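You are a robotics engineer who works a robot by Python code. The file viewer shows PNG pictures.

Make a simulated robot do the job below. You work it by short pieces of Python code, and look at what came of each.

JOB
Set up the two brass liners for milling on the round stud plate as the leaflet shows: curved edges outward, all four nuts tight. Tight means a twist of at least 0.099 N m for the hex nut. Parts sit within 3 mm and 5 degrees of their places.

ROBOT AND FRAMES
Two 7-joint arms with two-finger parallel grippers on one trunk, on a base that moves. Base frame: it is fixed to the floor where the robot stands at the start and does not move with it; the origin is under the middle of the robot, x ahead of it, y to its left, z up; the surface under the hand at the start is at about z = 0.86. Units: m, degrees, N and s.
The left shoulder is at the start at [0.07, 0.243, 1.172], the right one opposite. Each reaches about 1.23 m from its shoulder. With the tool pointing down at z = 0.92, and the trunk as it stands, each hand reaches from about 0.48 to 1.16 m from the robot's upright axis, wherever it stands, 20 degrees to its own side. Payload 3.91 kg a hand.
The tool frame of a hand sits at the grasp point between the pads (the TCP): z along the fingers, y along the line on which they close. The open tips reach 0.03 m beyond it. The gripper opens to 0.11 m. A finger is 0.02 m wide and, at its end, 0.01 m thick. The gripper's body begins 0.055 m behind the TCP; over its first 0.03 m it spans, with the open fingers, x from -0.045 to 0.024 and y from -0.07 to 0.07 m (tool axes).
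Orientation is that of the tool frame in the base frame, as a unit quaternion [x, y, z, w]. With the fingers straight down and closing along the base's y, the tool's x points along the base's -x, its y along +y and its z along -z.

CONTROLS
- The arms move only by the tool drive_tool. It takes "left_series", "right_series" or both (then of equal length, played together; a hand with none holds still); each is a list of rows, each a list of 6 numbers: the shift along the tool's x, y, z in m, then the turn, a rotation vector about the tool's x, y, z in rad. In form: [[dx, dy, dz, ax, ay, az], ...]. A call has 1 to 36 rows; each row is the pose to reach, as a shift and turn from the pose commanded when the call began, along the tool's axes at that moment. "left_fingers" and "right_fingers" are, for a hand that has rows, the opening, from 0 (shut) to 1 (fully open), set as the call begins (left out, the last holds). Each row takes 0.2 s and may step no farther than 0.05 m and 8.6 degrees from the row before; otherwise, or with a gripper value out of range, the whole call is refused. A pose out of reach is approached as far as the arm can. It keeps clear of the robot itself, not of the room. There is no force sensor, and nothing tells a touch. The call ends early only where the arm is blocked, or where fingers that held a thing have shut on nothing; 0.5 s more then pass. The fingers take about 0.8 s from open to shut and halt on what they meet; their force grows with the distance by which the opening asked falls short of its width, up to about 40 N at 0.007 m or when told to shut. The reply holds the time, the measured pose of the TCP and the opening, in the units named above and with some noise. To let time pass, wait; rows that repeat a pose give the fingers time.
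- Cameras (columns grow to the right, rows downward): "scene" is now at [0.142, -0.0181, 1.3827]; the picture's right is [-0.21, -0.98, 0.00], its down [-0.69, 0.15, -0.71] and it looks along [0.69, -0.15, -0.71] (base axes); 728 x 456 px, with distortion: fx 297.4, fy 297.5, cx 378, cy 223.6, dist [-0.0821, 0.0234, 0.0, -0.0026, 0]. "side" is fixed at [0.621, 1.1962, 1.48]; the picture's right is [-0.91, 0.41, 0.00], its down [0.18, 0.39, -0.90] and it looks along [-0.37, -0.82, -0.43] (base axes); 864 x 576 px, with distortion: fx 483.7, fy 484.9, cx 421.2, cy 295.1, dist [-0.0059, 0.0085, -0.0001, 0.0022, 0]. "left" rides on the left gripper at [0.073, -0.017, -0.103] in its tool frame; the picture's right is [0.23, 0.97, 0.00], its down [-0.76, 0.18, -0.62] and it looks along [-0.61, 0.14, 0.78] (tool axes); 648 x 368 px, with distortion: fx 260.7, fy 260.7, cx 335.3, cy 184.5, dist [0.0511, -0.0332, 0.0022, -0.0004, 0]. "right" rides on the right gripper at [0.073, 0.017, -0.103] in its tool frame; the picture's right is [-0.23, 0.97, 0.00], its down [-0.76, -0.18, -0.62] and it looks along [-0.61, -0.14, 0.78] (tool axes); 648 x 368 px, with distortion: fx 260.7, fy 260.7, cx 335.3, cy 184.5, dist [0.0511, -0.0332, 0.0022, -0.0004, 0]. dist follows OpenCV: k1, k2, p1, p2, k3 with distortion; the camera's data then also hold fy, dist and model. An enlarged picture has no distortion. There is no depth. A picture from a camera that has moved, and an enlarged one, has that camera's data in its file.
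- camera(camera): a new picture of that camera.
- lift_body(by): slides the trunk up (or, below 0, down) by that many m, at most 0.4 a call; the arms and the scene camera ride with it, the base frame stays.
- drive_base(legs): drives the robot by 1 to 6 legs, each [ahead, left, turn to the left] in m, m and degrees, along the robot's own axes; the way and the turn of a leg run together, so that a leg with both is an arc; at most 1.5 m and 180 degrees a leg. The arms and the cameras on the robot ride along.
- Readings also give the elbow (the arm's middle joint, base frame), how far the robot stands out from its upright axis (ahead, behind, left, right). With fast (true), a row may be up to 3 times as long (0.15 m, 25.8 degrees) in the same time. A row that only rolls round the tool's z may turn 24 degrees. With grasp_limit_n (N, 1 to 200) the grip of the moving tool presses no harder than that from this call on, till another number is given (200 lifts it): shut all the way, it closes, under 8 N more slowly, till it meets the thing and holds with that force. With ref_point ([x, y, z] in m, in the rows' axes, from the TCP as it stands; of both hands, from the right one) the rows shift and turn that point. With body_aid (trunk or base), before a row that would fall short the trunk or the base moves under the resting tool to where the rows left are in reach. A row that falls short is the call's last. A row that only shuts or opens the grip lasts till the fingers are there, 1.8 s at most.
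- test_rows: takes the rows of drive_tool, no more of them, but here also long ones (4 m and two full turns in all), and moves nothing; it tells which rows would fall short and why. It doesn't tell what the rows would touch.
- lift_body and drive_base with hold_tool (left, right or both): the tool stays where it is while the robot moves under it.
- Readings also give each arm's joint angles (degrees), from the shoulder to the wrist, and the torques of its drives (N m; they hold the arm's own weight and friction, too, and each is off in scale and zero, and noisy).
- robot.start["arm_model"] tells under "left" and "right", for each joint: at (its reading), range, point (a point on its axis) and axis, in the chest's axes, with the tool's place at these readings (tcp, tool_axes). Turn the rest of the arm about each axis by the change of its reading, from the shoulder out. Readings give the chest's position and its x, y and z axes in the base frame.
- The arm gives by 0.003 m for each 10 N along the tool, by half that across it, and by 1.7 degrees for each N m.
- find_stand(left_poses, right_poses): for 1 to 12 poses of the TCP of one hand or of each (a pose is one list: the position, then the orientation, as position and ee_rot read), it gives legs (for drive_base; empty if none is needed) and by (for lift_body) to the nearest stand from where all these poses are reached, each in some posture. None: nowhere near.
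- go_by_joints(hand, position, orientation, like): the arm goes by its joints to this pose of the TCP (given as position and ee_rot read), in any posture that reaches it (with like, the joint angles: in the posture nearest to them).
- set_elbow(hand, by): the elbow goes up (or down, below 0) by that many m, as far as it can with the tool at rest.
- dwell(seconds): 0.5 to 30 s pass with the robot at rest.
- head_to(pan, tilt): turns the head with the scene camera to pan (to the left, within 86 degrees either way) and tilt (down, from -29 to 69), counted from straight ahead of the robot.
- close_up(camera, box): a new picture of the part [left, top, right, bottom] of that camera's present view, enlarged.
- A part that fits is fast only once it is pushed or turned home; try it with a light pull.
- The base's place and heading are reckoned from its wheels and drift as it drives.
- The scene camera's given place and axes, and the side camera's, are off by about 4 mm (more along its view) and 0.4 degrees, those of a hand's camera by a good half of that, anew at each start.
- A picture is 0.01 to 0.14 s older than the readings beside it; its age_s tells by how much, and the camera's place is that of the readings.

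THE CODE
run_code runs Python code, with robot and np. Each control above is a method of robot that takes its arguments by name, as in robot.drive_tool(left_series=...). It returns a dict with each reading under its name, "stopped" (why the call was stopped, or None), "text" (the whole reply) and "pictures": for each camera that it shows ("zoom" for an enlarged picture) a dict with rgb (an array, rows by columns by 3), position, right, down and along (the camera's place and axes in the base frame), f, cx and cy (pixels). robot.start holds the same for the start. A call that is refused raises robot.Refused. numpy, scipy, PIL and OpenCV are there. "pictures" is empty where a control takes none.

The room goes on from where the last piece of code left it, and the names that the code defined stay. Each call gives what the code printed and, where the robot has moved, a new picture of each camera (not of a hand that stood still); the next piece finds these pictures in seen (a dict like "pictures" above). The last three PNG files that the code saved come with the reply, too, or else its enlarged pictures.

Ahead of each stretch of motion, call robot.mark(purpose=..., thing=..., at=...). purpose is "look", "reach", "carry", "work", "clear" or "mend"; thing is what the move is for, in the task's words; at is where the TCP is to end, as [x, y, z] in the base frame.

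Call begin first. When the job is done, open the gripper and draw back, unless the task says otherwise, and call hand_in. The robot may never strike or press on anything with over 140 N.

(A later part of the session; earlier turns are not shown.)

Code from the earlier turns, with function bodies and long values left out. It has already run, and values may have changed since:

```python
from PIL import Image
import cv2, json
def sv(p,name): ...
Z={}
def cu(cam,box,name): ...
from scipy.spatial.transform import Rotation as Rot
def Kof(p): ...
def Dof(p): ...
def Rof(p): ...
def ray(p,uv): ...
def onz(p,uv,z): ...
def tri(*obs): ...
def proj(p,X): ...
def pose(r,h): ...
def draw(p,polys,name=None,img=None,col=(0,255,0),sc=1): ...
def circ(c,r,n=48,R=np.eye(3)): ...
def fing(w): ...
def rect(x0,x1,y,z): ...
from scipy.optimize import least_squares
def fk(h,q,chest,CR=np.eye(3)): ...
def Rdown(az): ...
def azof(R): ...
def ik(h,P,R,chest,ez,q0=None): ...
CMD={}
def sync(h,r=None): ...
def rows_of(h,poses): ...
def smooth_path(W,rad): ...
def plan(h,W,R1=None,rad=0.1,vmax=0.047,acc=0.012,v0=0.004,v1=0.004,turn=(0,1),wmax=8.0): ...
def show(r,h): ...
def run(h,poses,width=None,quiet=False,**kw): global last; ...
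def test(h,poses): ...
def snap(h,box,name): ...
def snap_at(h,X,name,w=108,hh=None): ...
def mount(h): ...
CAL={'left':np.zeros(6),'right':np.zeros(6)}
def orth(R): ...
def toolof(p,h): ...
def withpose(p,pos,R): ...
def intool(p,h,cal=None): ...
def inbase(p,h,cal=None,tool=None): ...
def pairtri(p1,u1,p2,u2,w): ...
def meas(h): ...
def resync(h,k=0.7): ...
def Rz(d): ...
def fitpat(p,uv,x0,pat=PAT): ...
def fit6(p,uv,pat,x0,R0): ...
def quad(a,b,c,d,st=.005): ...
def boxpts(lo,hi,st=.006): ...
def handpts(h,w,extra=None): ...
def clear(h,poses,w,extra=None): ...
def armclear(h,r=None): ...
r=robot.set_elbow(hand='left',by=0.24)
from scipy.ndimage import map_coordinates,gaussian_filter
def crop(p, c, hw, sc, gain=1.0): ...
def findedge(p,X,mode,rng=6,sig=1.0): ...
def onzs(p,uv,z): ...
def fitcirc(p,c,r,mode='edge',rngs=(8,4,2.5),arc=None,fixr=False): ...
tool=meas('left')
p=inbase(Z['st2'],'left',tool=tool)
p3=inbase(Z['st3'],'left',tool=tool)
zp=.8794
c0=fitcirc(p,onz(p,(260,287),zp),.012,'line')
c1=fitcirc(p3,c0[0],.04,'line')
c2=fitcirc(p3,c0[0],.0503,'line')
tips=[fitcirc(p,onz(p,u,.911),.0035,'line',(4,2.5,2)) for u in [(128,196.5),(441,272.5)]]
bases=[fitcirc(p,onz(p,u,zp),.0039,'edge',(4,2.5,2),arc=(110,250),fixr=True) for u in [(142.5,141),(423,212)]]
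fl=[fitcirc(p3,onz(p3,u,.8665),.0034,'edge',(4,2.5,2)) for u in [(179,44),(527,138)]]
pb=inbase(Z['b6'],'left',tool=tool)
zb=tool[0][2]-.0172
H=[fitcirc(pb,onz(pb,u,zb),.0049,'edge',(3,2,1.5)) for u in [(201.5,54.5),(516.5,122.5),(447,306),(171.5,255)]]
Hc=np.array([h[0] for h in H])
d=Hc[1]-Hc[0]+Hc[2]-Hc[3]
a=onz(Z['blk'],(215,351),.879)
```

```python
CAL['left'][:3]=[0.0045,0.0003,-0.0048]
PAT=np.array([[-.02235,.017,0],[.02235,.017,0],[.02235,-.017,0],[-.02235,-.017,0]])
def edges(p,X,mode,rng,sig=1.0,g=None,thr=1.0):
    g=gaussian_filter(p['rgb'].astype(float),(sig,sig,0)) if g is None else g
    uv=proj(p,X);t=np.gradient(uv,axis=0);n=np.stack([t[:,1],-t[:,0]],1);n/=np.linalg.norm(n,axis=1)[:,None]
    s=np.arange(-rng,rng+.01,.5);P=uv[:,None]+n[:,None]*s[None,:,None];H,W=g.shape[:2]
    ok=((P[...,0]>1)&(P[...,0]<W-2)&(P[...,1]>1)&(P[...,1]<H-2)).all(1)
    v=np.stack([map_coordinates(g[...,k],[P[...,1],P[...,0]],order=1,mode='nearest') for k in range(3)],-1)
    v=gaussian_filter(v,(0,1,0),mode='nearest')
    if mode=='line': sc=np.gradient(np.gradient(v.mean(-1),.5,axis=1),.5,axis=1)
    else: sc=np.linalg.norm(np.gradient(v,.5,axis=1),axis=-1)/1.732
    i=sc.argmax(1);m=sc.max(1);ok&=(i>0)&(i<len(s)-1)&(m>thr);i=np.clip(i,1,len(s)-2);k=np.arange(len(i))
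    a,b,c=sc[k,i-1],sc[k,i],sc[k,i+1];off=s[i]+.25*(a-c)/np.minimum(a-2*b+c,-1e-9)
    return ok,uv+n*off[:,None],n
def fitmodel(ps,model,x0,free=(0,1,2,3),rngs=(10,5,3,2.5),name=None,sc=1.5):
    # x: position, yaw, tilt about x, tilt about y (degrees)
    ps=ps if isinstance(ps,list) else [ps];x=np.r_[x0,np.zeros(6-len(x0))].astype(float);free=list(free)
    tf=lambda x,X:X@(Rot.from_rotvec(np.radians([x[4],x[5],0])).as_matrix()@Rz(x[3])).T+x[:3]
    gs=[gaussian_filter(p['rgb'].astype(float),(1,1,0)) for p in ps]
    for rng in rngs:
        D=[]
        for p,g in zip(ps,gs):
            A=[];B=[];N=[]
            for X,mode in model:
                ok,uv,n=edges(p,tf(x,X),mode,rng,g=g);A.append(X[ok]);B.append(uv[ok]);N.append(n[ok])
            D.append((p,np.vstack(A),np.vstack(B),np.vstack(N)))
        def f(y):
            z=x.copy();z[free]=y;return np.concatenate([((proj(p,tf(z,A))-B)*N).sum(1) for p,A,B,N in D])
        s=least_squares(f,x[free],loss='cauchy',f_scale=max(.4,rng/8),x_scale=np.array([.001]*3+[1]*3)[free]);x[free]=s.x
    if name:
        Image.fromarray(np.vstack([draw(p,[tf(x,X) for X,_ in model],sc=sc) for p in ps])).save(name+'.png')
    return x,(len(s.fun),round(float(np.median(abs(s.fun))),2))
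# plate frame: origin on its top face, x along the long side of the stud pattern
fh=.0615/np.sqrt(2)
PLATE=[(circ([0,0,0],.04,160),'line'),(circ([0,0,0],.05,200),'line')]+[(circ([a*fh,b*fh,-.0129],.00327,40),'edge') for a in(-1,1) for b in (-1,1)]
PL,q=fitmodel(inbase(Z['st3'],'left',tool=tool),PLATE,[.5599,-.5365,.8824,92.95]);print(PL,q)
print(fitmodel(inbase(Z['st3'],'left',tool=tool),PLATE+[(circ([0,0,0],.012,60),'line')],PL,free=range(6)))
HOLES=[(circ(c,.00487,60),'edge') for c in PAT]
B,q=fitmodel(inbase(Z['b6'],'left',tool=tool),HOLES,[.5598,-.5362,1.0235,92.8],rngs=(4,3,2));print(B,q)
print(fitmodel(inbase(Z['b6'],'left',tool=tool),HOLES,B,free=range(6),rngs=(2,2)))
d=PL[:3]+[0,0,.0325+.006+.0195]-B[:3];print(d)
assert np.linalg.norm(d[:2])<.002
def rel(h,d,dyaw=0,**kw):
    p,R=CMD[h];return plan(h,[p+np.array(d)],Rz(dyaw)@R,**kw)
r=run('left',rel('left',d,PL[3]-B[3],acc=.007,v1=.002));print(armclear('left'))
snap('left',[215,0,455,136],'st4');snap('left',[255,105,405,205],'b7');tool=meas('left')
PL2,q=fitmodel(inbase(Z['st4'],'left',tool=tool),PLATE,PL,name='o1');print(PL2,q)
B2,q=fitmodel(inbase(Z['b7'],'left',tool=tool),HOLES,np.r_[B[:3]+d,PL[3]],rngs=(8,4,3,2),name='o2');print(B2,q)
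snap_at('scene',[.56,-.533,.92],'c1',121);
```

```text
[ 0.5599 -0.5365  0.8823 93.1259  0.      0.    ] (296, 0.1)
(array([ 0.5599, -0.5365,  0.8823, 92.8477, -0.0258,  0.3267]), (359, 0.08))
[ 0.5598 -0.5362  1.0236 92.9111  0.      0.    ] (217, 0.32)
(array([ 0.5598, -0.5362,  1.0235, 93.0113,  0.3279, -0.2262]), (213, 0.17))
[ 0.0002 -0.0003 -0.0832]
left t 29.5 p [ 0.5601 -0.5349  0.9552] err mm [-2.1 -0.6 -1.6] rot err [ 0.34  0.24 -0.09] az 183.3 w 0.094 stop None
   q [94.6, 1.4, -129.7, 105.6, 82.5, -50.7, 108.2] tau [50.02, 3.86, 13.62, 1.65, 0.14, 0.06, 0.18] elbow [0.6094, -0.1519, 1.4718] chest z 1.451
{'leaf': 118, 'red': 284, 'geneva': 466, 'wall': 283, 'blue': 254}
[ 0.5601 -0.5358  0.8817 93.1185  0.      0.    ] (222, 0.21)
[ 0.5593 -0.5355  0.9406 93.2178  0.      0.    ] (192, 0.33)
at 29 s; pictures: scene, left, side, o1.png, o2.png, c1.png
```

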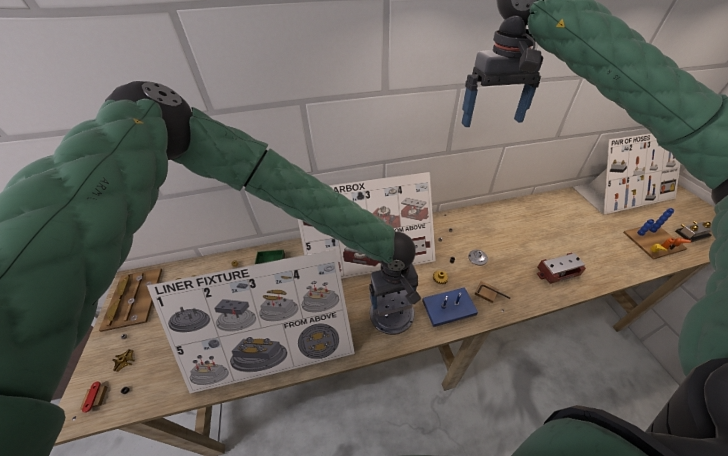

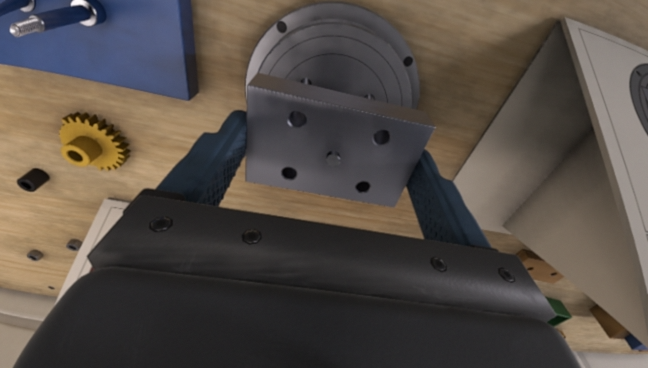

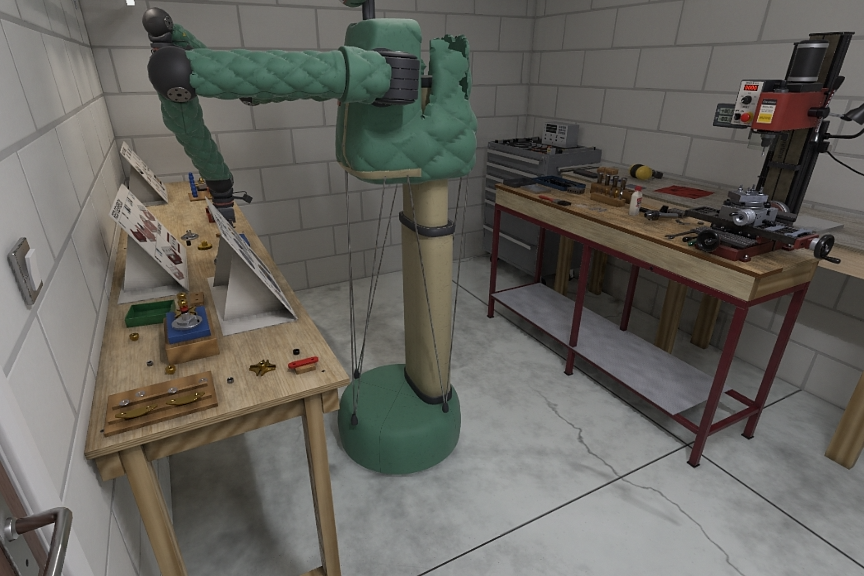

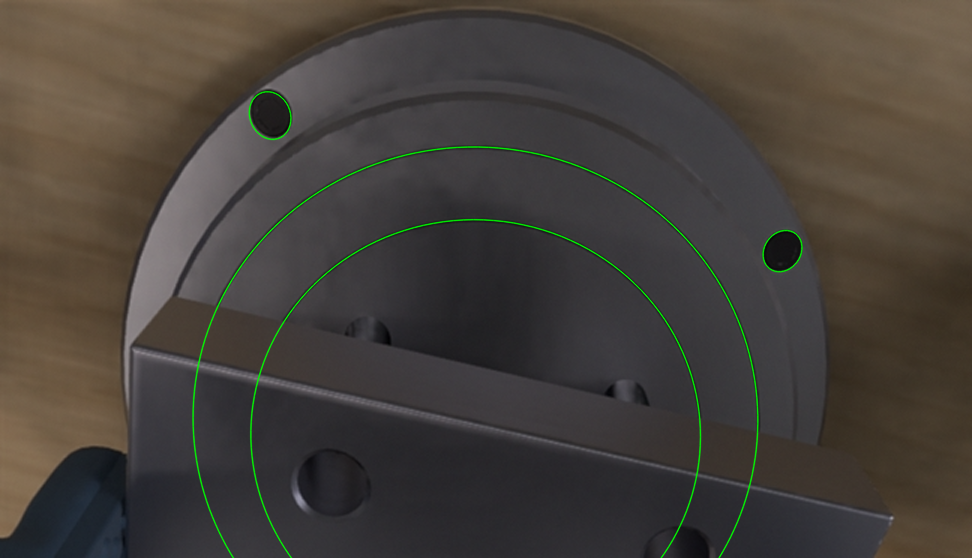

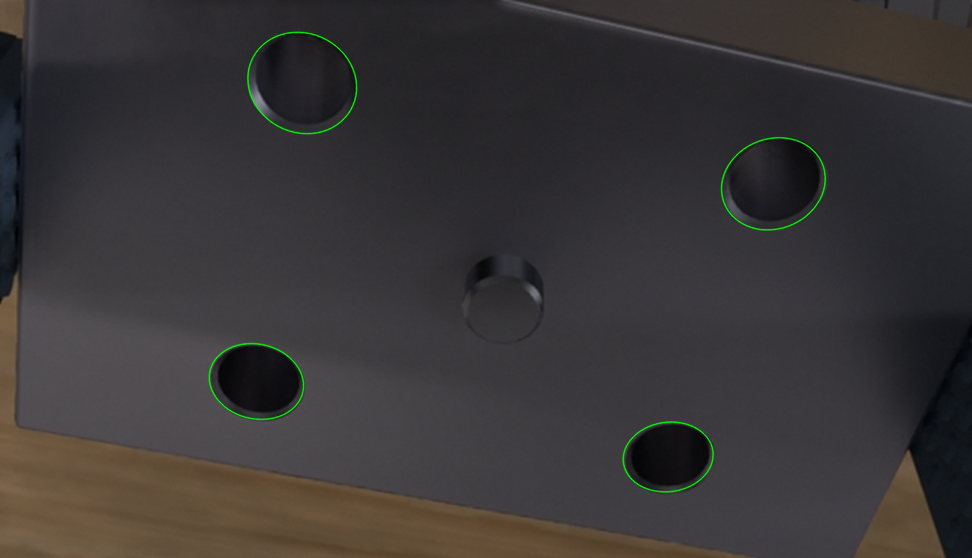

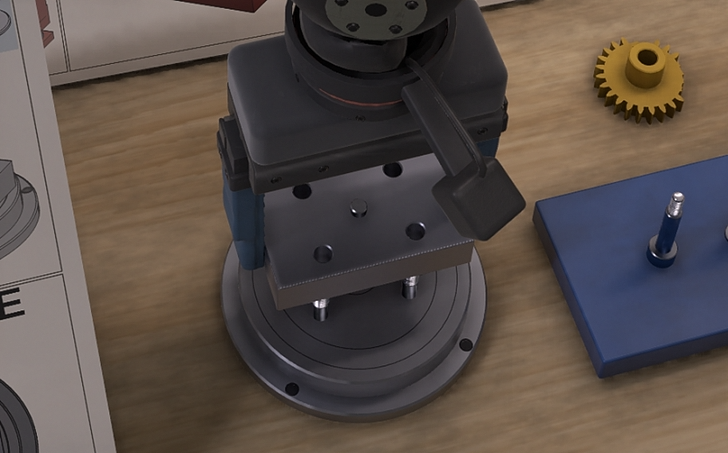

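```python
p,R=CMD['left'];dxy=PL2[:2]-B2[:2]
R1=Rot.from_rotvec(np.radians([-.45,.2,-.2])).as_matrix()@R
T=[(p+np.r_[dxy,-z],R1) for z in(.002,.004,.006,.008,.011,.014)]
r=run('left',T)
def chk():
    global tool
    snap('left',[215,10,455,146],'st4');snap('left',[255,105,405,205],'b7');tool=meas('left')
    a,q=fitmodel(inbase(Z['st4'],'left',tool=tool),PLATE,PL2,name='o1');print('plate',a,q)
    b,q=fitmodel(inbase(Z['b7'],'left',tool=tool),HOLES,np.r_[tool[0]+[-.001,0,-.0142],93],rngs=(12,6,3,2),name='o2');print('block',b,q,'gap',b[2]-a[2]-.0195);return a,b
a,b=chk()
if b[2]-a[2]-.0195<.0275:
    robot.mark(purpose='carry',thing='block',at=[0.561,-0.536,0.916])
    r=run('left',rel('left',[0,0,-(b[2]-a[2]-.0195)-.0015],acc=.003,v0=.003,v1=.002,vmax=.006));print(armclear('left'));a,b=chk()
```

```text
left t 31.0 p [ 0.5612 -0.5364  0.9411] err mm [-1.8 -1.9 -1.7] rot err [-0.02  0.24 -0.24] az 183.0 w 0.094 stop None
   q [90.8, 3.2, -127.5, 104.5, 79.7, -53.2, 106.8] tau [51.74, 2.97, 14.13, 2.76, 0.06, 0.03, 0.24] elbow [0.6119, -0.1366, 1.4356] chest z 1.4527
plate [ 0.5594 -0.5365  0.8817 93.1974  0.      0.    ] (212, 0.21)
block [ 0.5608 -0.5361  0.9236 93.1246  0.      0.    ] (167, 0.76) gap 0.022385085369977593
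left t 32.6 p [ 0.5611 -0.5356  0.9173] err mm [-1.9 -1.1 -1.6] rot err [ 0.09  0.25 -0.24] az 183.0 w 0.094 stop None
   q [88.9, 2.9, -128.3, 102.9, 78.2, -52.7, 106.8] tau [51.23, 2.54, 14.31, 2.77, 0.11, -0.02, 0.16] elbow [0.6116, -0.1378, 1.4227] chest z 1.4527
{'leaf': 83, 'red': 264, 'geneva': 421, 'wall': 283, 'blue': 226}
plate [ 0.5597 -0.5364  0.8817 93.2622  0.      0.    ] (186, 0.2)
block [ 0.5598 -0.5362  0.9035 93.0084  0.      0.    ] (236, 0.42) gap 0.002268221882099592
at 33 s; pictures: scene, left, side, b7.png, o1.png, o2.png
```

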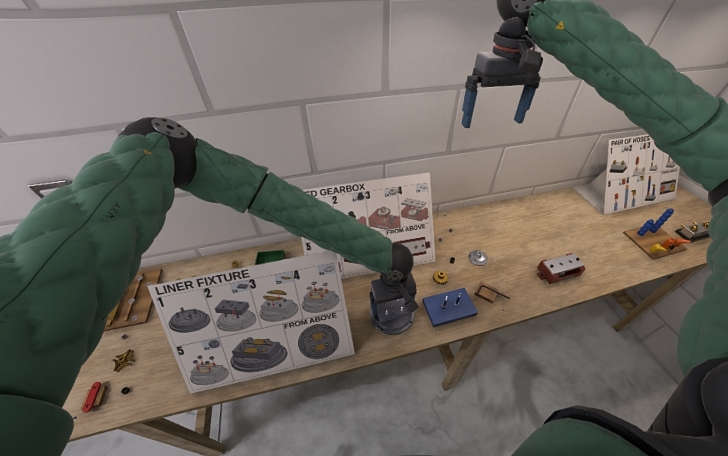

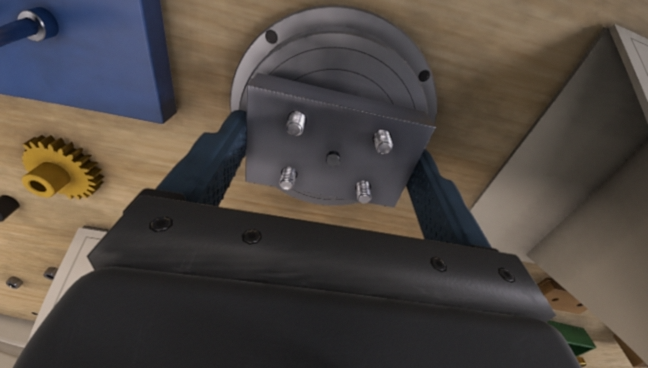

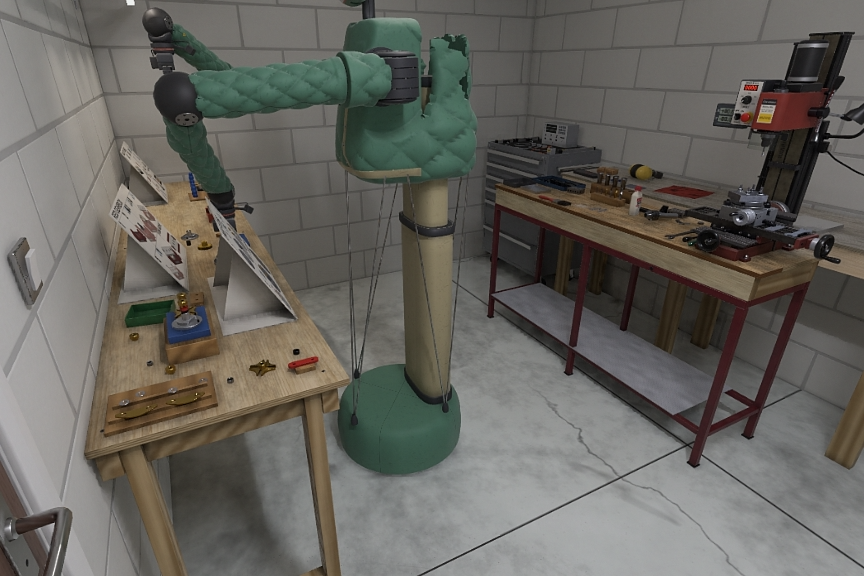

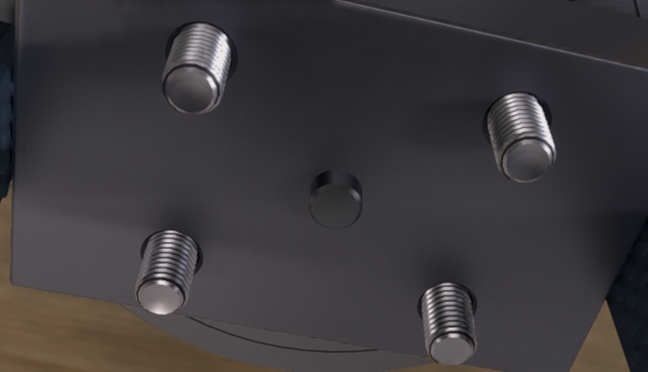

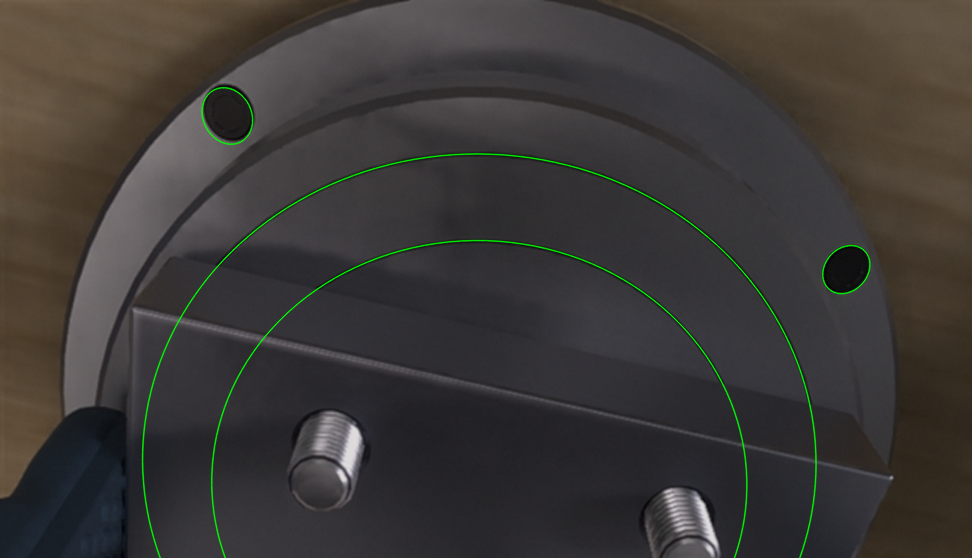

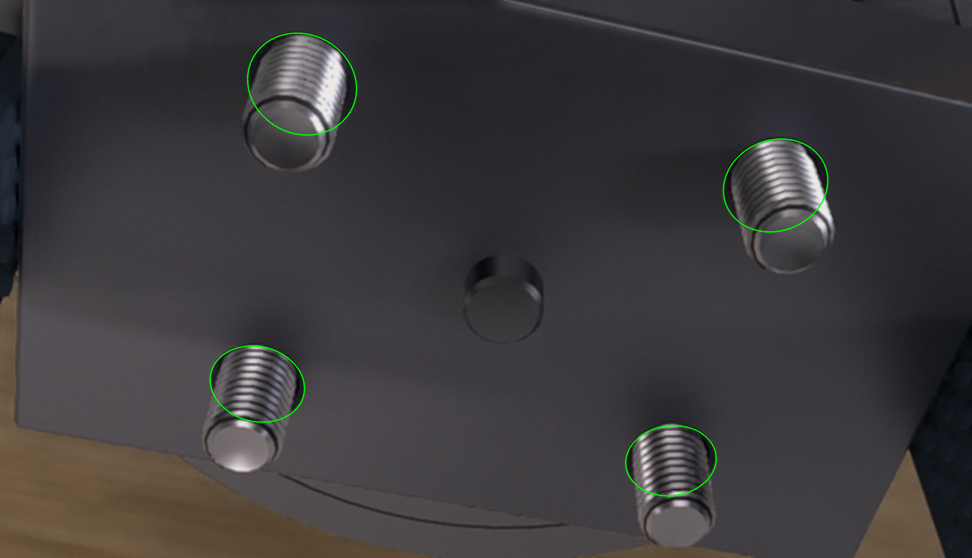

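```python
p,R=CMD['left']
r=run('left',[(p+[0,0,-.0025],R),(p+[0,0,-.0045],R)]);a,b=chk()
robot.mark(purpose='clear',thing='block',at=[0.56,-0.536,0.96])
r=run('left',[CMD['left']],width=.104)
tool=meas('left');snap('left',[215,10,455,146],'st4');snap('left',[230,70,450,225],'b8');snap('left',[265,95,405,215],'b9')
for k in('st4','b8','b9'):Z[k]['meas']=tool
a,q=fitmodel(inbase(Z['st4'],'left',tool=tool),PLATE,PL2);print('plate',a,q,tool[0])
```

```text
left t 33.3 p [ 0.5623 -0.5364  0.9165] err mm [-0.7 -1.9  2.1] rot err [ 0.09  0.25 -0.24] az 183.0 w 0.094 stop None
   q [88.6, 2.8, -128.2, 102.6, 78.3, -52.7, 106.5] tau [47.49, 2.0, 11.32, 1.9, -0.34, 0.71, 0.22] elbow [0.6093, -0.1382, 1.4172] chest z 1.4531
plate [ 0.5598 -0.5358  0.8818 93.2891  0.      0.    ] (187, 0.21)
block [ 0.5603 -0.5362  0.9026 93.0834  0.      0.    ] (234, 0.63) gap 0.0013144276135344697
left t 34.0 p [ 0.5622 -0.5361  0.9129] err mm [-0.8 -1.6 -1.5] rot err [0.21 0.25 0.11] az 183.3 w 0.1037 stop None
   q [88.4, 2.8, -128.3, 102.4, 78.1, -52.7, 107.0] tau [50.02, 2.33, 13.39, 2.92, 0.0, 0.05, 0.22] elbow [0.6095, -0.1387, 1.415] chest z 1.4532
plate [ 0.5593 -0.5357  0.882  93.2356  0.      0.    ] (188, 0.23) [ 0.5622 -0.5358  0.9131]
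at 34 s; pictures: scene, left, side, st4.png, b8.png, b9.png
```

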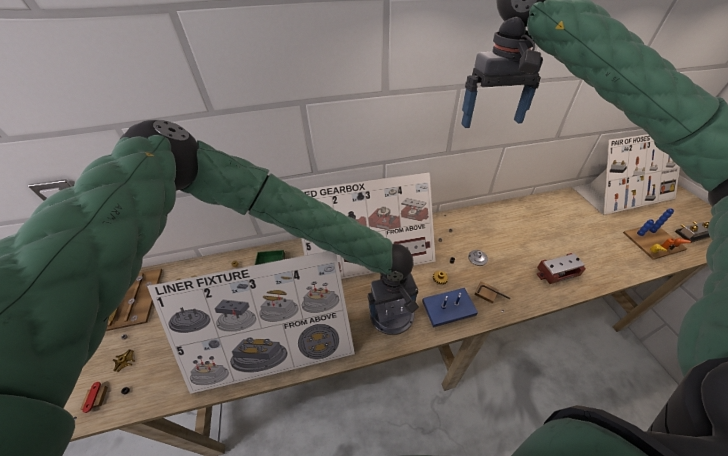

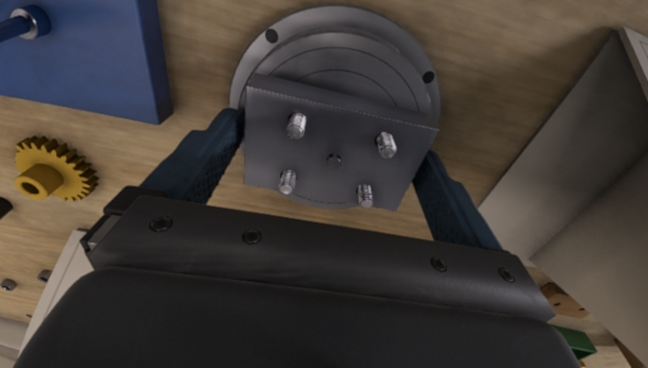

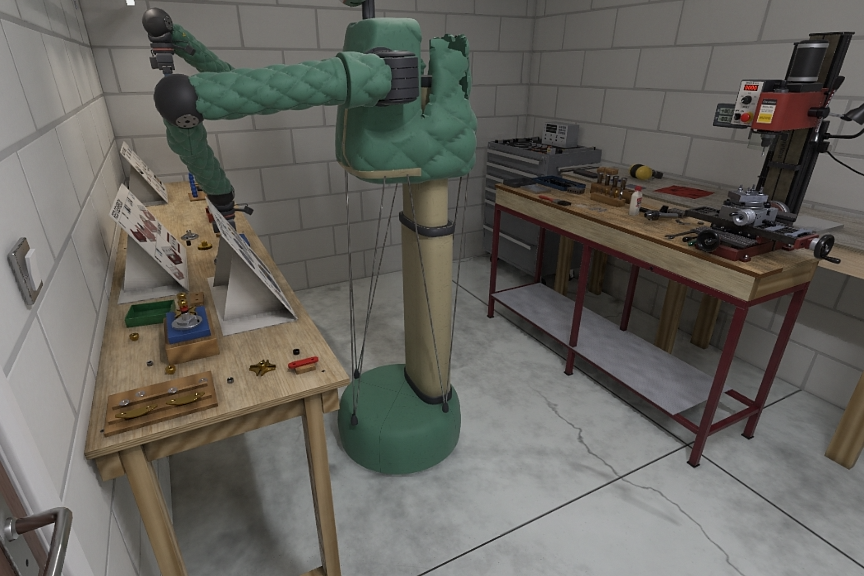

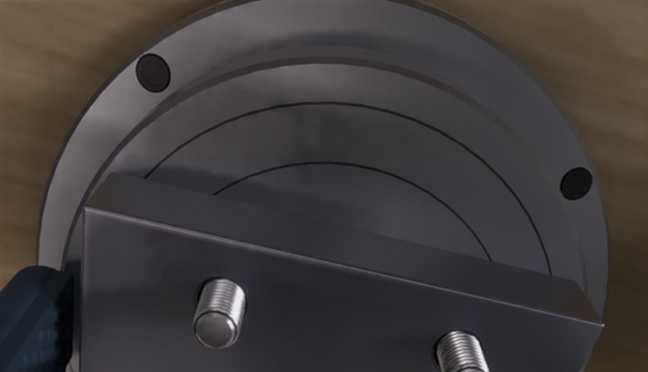

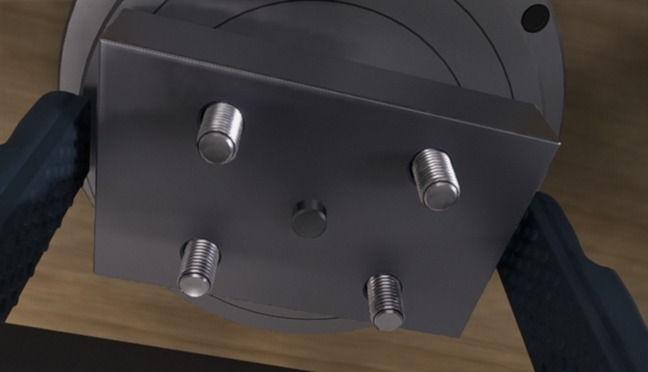

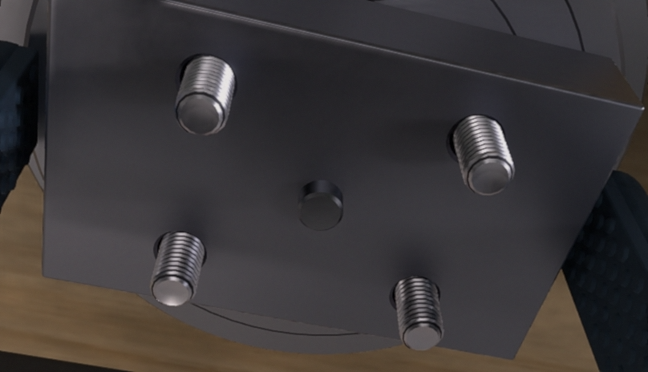

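```python
p8=inbase(Z['b8'],'left',tool=tool);p9=inbase(Z['b9'],'left',tool=tool)
zt=a[2]+.020
C=onzs(p8,[(100.5,40),(560,143),(459,336.5),(94.5,272.5)],zt);print(C,[round(np.linalg.norm(C[i]-C[(i+1)%4])*1000,2) for i in range(4)],C.mean(0))
for z in(.913,.914,.915,.916):
    t=onzs(p9,[(200.5,115),(489.5,177.5),(423,337),(174,292.5)],z);print(z,t.mean(0),[round(np.linalg.norm(t[i]-t[(i+1)%4])*1000,2) for i in range(4)])
for z in(.905,.906,.907):print(z,fitcirc(p9,onz(p9,(321,210),z),.003,'edge',(3,2)))
print([fitcirc(p9,onz(p9,u,.9145),.0028,'edge',(3,2)) for u in [(200.5,115),(489.5,177.5),(423,337),(174,292.5)]])
Image.fromarray(np.vstack([np.hstack([crop(p9,c,45,5,1.5)['rgb'] for c in cs]) for cs in [[(205,95),(483,153)],[(178,268),(417,313)]]])).save('m1.png')
# liners seen from above in the first scene picture
def ortho(p,c,hx,hy,z,res=.0002):
    xs=c[0]+hx-np.arange(int(2*hx/res))*res;ys=c[1]+hy-np.arange(int(2*hy/res))*res
    X,Y=np.meshgrid(xs,ys,indexing='ij');P=np.stack([X,Y,0*X+z],-1).reshape(-1,3);q=(P-p['position'])@Rof(p)
    u=(q[:,0]/q[:,2]*p['f']+p['cx']).reshape(X.shape).astype(np.float32);v=(q[:,1]/q[:,2]*p['f']+p['cy']).reshape(X.shape).astype(np.float32)
    return cv2.remap(p['rgb'],u,v,cv2.INTER_CUBIC)
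Image.fromarray(ortho(Z['s1'],(.765,.255),.105,.07,.879)).save('m2.png')
```

```text
[[ 0.5341 -0.5842  0.902 ]
 [ 0.5285 -0.4909  0.902 ]
 [ 0.5853 -0.4877  0.902 ]
 [ 0.5908 -0.5811  0.902 ]] [np.float64(93.52), np.float64(56.88), np.float64(93.48), np.float64(56.75)] [ 0.5597 -0.536   0.902 ]
0.913 [ 0.5603 -0.5353  0.913 ] [np.float64(45.18), np.float64(34.34), np.float64(45.06), np.float64(34.64)]
0.914 [ 0.5596 -0.5355  0.914 ] [np.float64(44.77), np.float64(34.02), np.float64(44.64), np.float64(34.32)]
0.915 [ 0.5589 -0.5357  0.915 ] [np.float64(44.35), np.float64(33.71), np.float64(44.23), np.float64(34.0)]
0.916 [ 0.5582 -0.5359  0.916 ] [np.float64(43.94), np.float64(33.39), np.float64(43.81), np.float64(33.68)]
0.905 (array([ 0.561 , -0.5357,  0.905 ]), np.float64(0.003578824835932813), 75, 0.048)
0.906 (array([ 0.5604, -0.5359,  0.906 ]), np.float64(0.003543945258629863), 72, 0.039)
0.907 (array([ 0.5597, -0.5361,  0.907 ]), np.float64(0.0034740021682368367), 59, 0.036)
[(array([ 0.5432, -0.559 ,  0.9145]), np.float64(0.0031163536117092975), 104, 0.062), (array([ 0.5412, -0.5147,  0.9145]), np.float64(0.002997274692477429), 92, 0.07), (array([ 0.5753, -0.5125,  0.9145]), np.float64(0.0028922780591944), 95, 0.037), (array([ 0.5772, -0.5572,  0.9145]), np.float64(0.003202242909388742), 115, 0.03)]
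at 34 s; pictures: m1.png, m2.png
```

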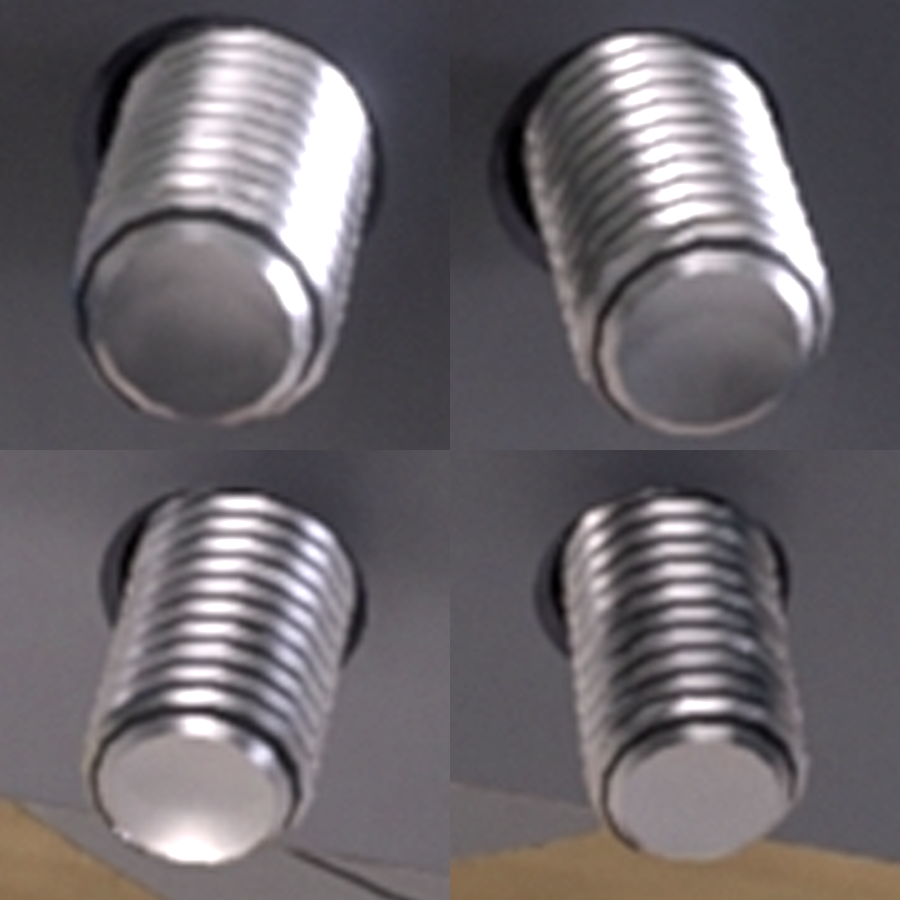

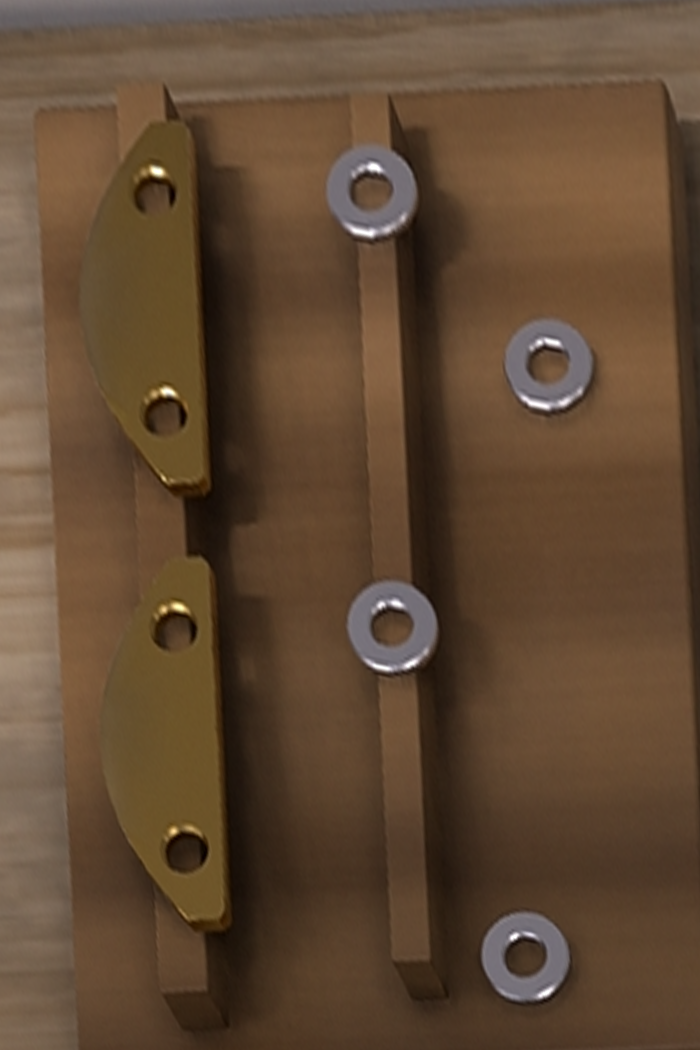

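```python
PL=a.copy();PL[3]=93.1
resync('left',0.7);p0=CMD['left'][0]
robot.mark(purpose='reach',thing='first brass liner',at=[0.723,0.281,0.909])
T=plan('left',[p0+[0,0,.07],[.56,-.545,1.225],[.72,.285,1.225],[.723,.281,.99]],Rdown(272.8),rad=[.03,.14,.2],turn=(0.15,0.92),acc=.012)
print(len(T),test('left',T),clear('left',T,.104))
r=run('left',T);print(armclear('left'))
tool=meas('left')
snap_at('left',[.723,.285,.88],'n1',130);Z['n1']['meas']=tool
```

```text
32 every row is in reach {'leaf': (63, [0.562, -0.535, 0.946]), 'wall': (93, [0.723, 0.282, 1.023]), 'blue': (71, [0.562, -0.535, 0.925])}
left t 41.3 p [0.7245 0.2807 0.987 ] err mm [ 1.5 -0.3 -3. ] rot err [-0.32 -0.01 -0.21] az 272.6 w 0.1037 stop None
   q [90.6, 68.9, -121.1, 85.2, 93.2, -59.1, 107.5] tau [37.75, 2.52, 13.92, -0.67, 0.06, -0.05, 0.21] elbow [0.291, 0.3544, 1.4332] chest z 1.4514
{'leaf': 297, 'red': 604, 'geneva': 295, 'wall': 167, 'blue': 1003}
at 41 s; pictures: scene, right, left, side, n1.png
```

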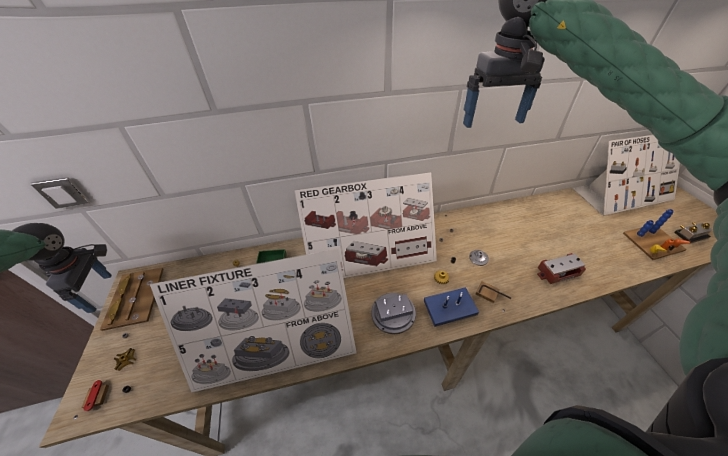

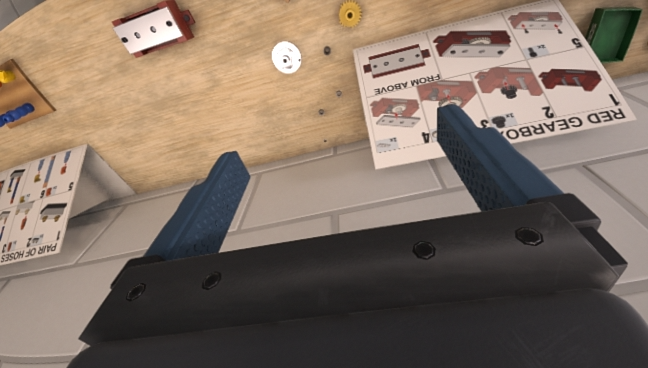

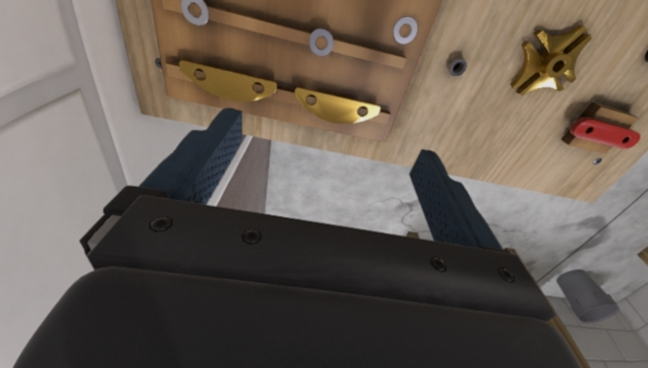

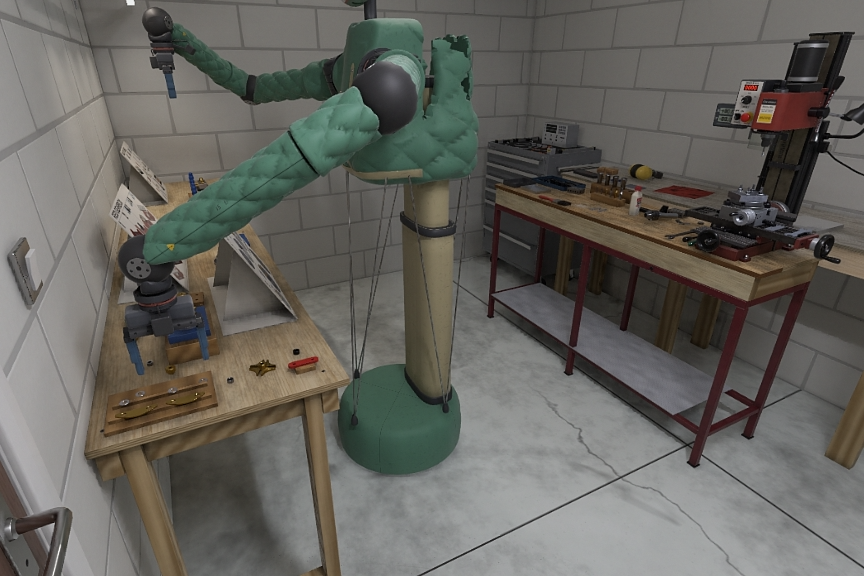

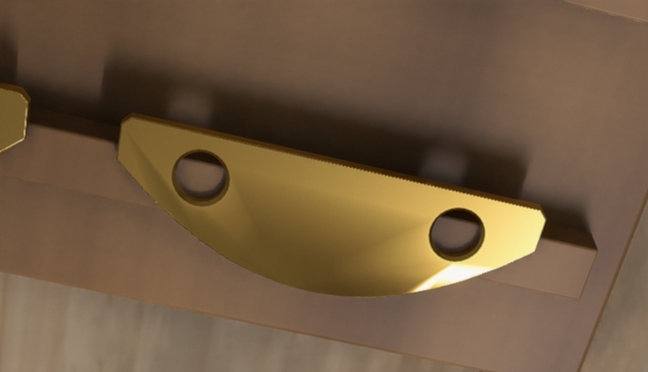

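```python
p=inbase(Z['n1'],'left',tool=tool)
LH=np.array([[.02235,0,0],[-.02235,0,0]])
x,res=fitpat(p,[(200.5,178),(457,235)],[.72,.285,.88,3],LH);print(x)
print([fitcirc(p,x[:3]+Rz(x[3])@h,.0048,'edge',(3,2)) for h in LH])
LINH=[(circ(c,.00483,60),'edge') for c in LH]
L1,q=fitmodel(p,LINH,x,rngs=(3,2,2));print(L1,q)
def loc(p,uv,x,dz=0): return (onzs(p,uv,x[2]+dz)-x[:3])@Rz(x[3])
print((loc(p,[(131,118),(120.5,125),(118.5,160),(200,238),(329,294),(450,285),(535,246),(545.5,220),(540,211),(28,101),(25,138)],L1)*1000).round(1))
for dz in(-.002,-.0025,-.003,-.0035):print(dz,(loc(p,[(133,113),(540,205)],L1,dz)*1000).round(1).ravel())
for n,X in dict(n2=[.81,.288,.88],w1=[.69,.218,.87],w2=[.748,.241,.878],w4=[.834,.245,.878],nA=[.636,.23,.867]).items():
    snap_at('left',X,n,108);Z[n]['meas']=tool
snap('left',[160,95,268,157],'lf1');snap('left',[395,135,503,197],'lf2')
Image.fromarray(np.vstack([np.hstack([Z[a]['rgb'][:360],Z[b]['rgb'][:360]]) for a,b in[('n2','nA'),('w1','w2')]])).save('m1.png')
Image.fromarray(np.hstack([crop(p,c,60,5)['rgb'] for c in [(175,160),(490,235)]])).save('m2.png')
```

```text
[0.7204 0.2849 0.8816 2.9075]
[(array([0.7428, 0.2861, 0.8816]), np.float64(0.004821223560178141), 121, 0.002), (array([0.6982, 0.2838, 0.8816]), np.float64(0.00480534755292129), 121, 0.006)]
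[0.7204 0.2851 0.8812 2.9575 0.     0.    ] (122, 0.11)
[[ 35.   -7.3   0. ]
 [ 36.5  -5.8   0. ]
 [ 36.1   0.    0. ]
 [ 20.6  10.4   0. ]
 [ -3.4  15.6   0. ]
 [-23.9   9.2   0. ]
 [-36.2  -1.1   0. ]
 [-36.5  -5.9   0. ]
 [-35.1  -7.2   0. ]
 [ 51.6  -6.3   0. ]
 [ 51.6  -0.2   0. ]]
-0.002 [ 34.9  -7.5  -2.  -35.2  -7.5  -2. ]
-0.0025 [ 35.   -7.3  -2.5 -35.4  -7.3  -2.5]
-0.003 [ 35.   -7.1  -3.  -35.5  -7.2  -3. ]
-0.0035 [ 35.   -7.   -3.5 -35.6  -7.   -3.5]
at 41 s; pictures: lf2.png, m1.png, m2.png
```

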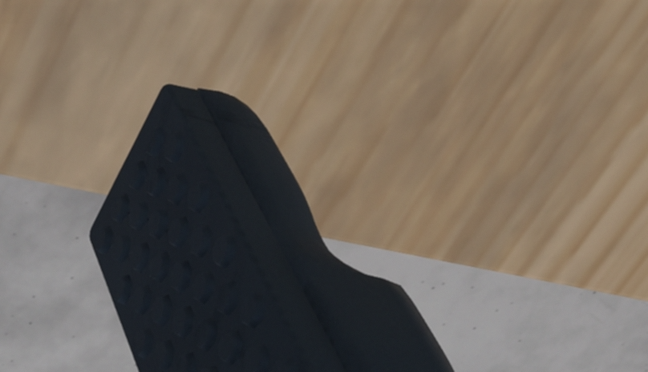

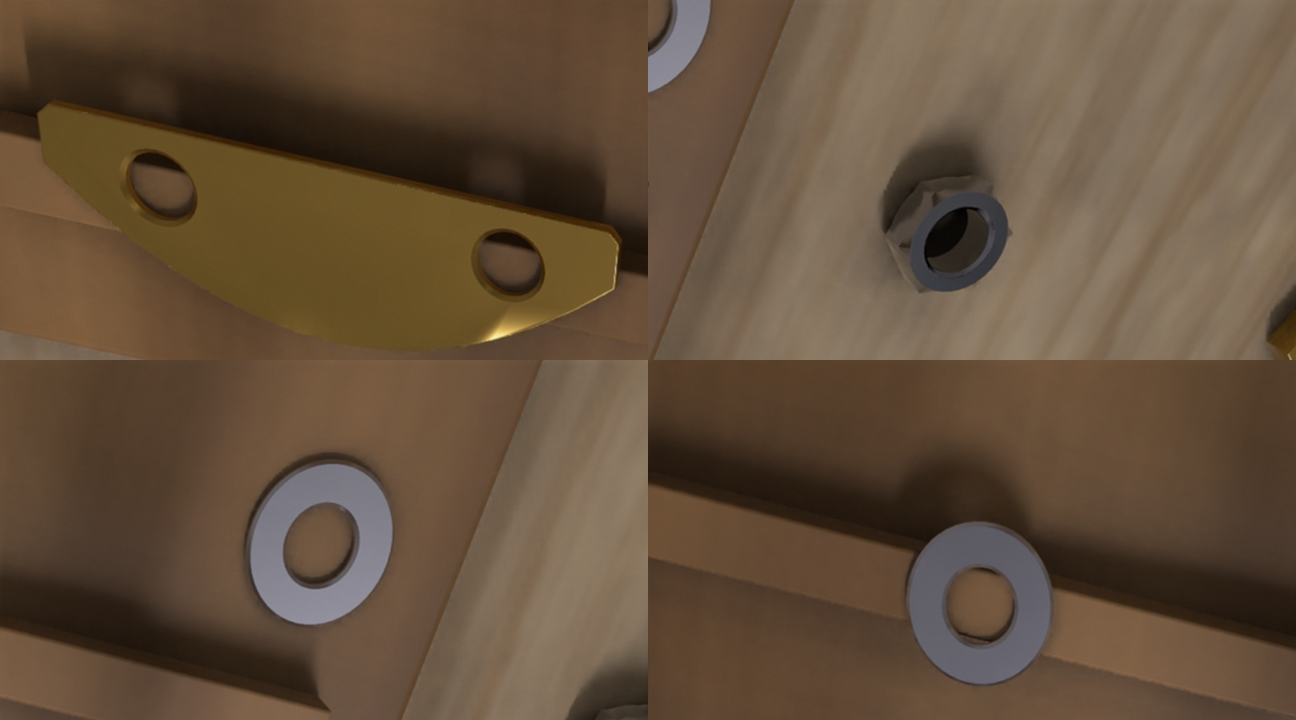

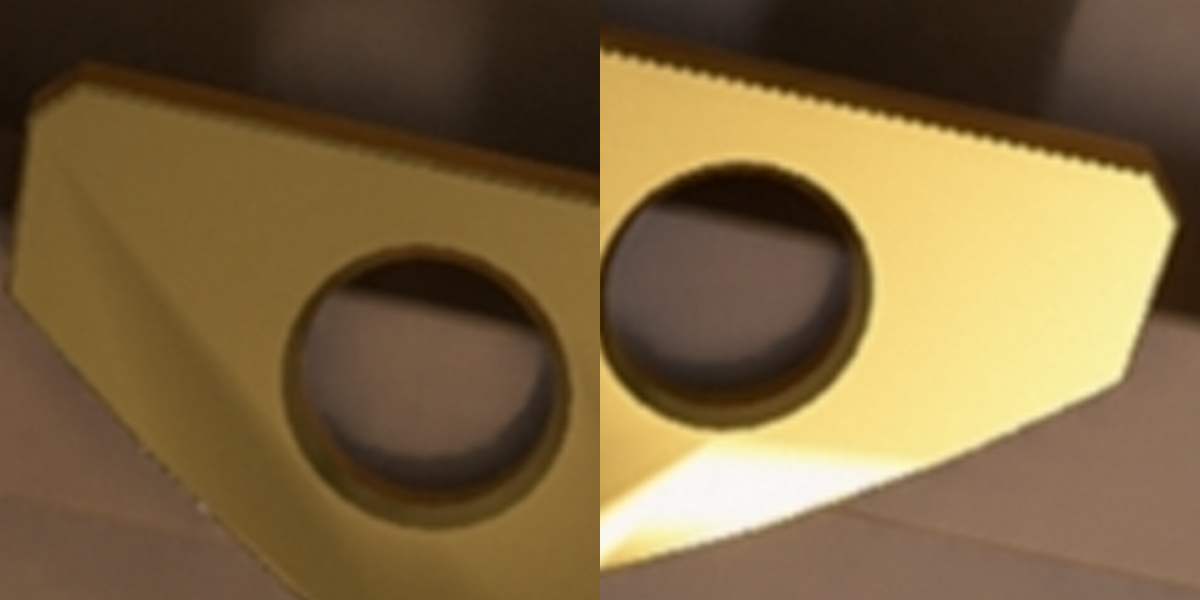

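```python
def line(a,b,n=20): return np.linspace(np.array(a,float),np.array(b,float),n)
LIN=LINH+[(line([-.033,-.0073,-.0025],[.033,-.0073,-.0025],30),'edge')][:0]
def goto_rel(h,tool,P,az,via=None,**kw):
    # move so that the measured tool comes to P, az
    p,R=CMD[h];d=np.array(P)-tool[0]
    W=[p+np.array(v)-tool[0] for v in (via or [])]+[p+d]
    dR=Rot.from_matrix(Rdown(az)@tool[1].T).as_rotvec()
    return plan(h,W,Rot.from_rotvec(dR).as_matrix()@R,**kw)
G=L1[:3]+Rz(L1[3])@[0,-.003,0]
CMD['left']=tool
r=run('left',plan('left',[G+[0,0,.065],G+[0,0,.037]],Rdown(270+L1[3]),acc=.007,v1=.003),width=.078)
tool=meas('left');p=snap_at('left',L1[:3],'n1',170);p['meas']=tool
L1b,q=fitmodel(inbase(p,'left',tool=tool),LINH,L1,rngs=(14,8,3,2),name='o1');print(L1b,q,tool[0]-CMD['left'][0])
print('liner in tool',tool[1].T@(L1b[:3]-tool[0]))
```

```text
left t 43.0 p [0.7185 0.2813 0.9188] err mm [-2.1 -0.8  0.6] rot err [-0.08 -0.08 -0.2 ] az 272.8 w 0.0781 stop None
   q [84.9, 65.9, -121.9, 81.3, 93.7, -53.0, 106.9] tau [38.6, 6.61, 13.29, -0.98, 0.01, 0.11, 0.2] elbow [0.313, 0.3427, 1.41] chest z 1.4517
[0.72   0.2863 0.8806 2.9909 0.     0.    ] (122, 0.13) [-0.0019  0.0002  0.0001]
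liner in tool [-0.004  -0.0016  0.0378]
at 43 s; pictures: scene, left, side, n1.png, o1.png
```

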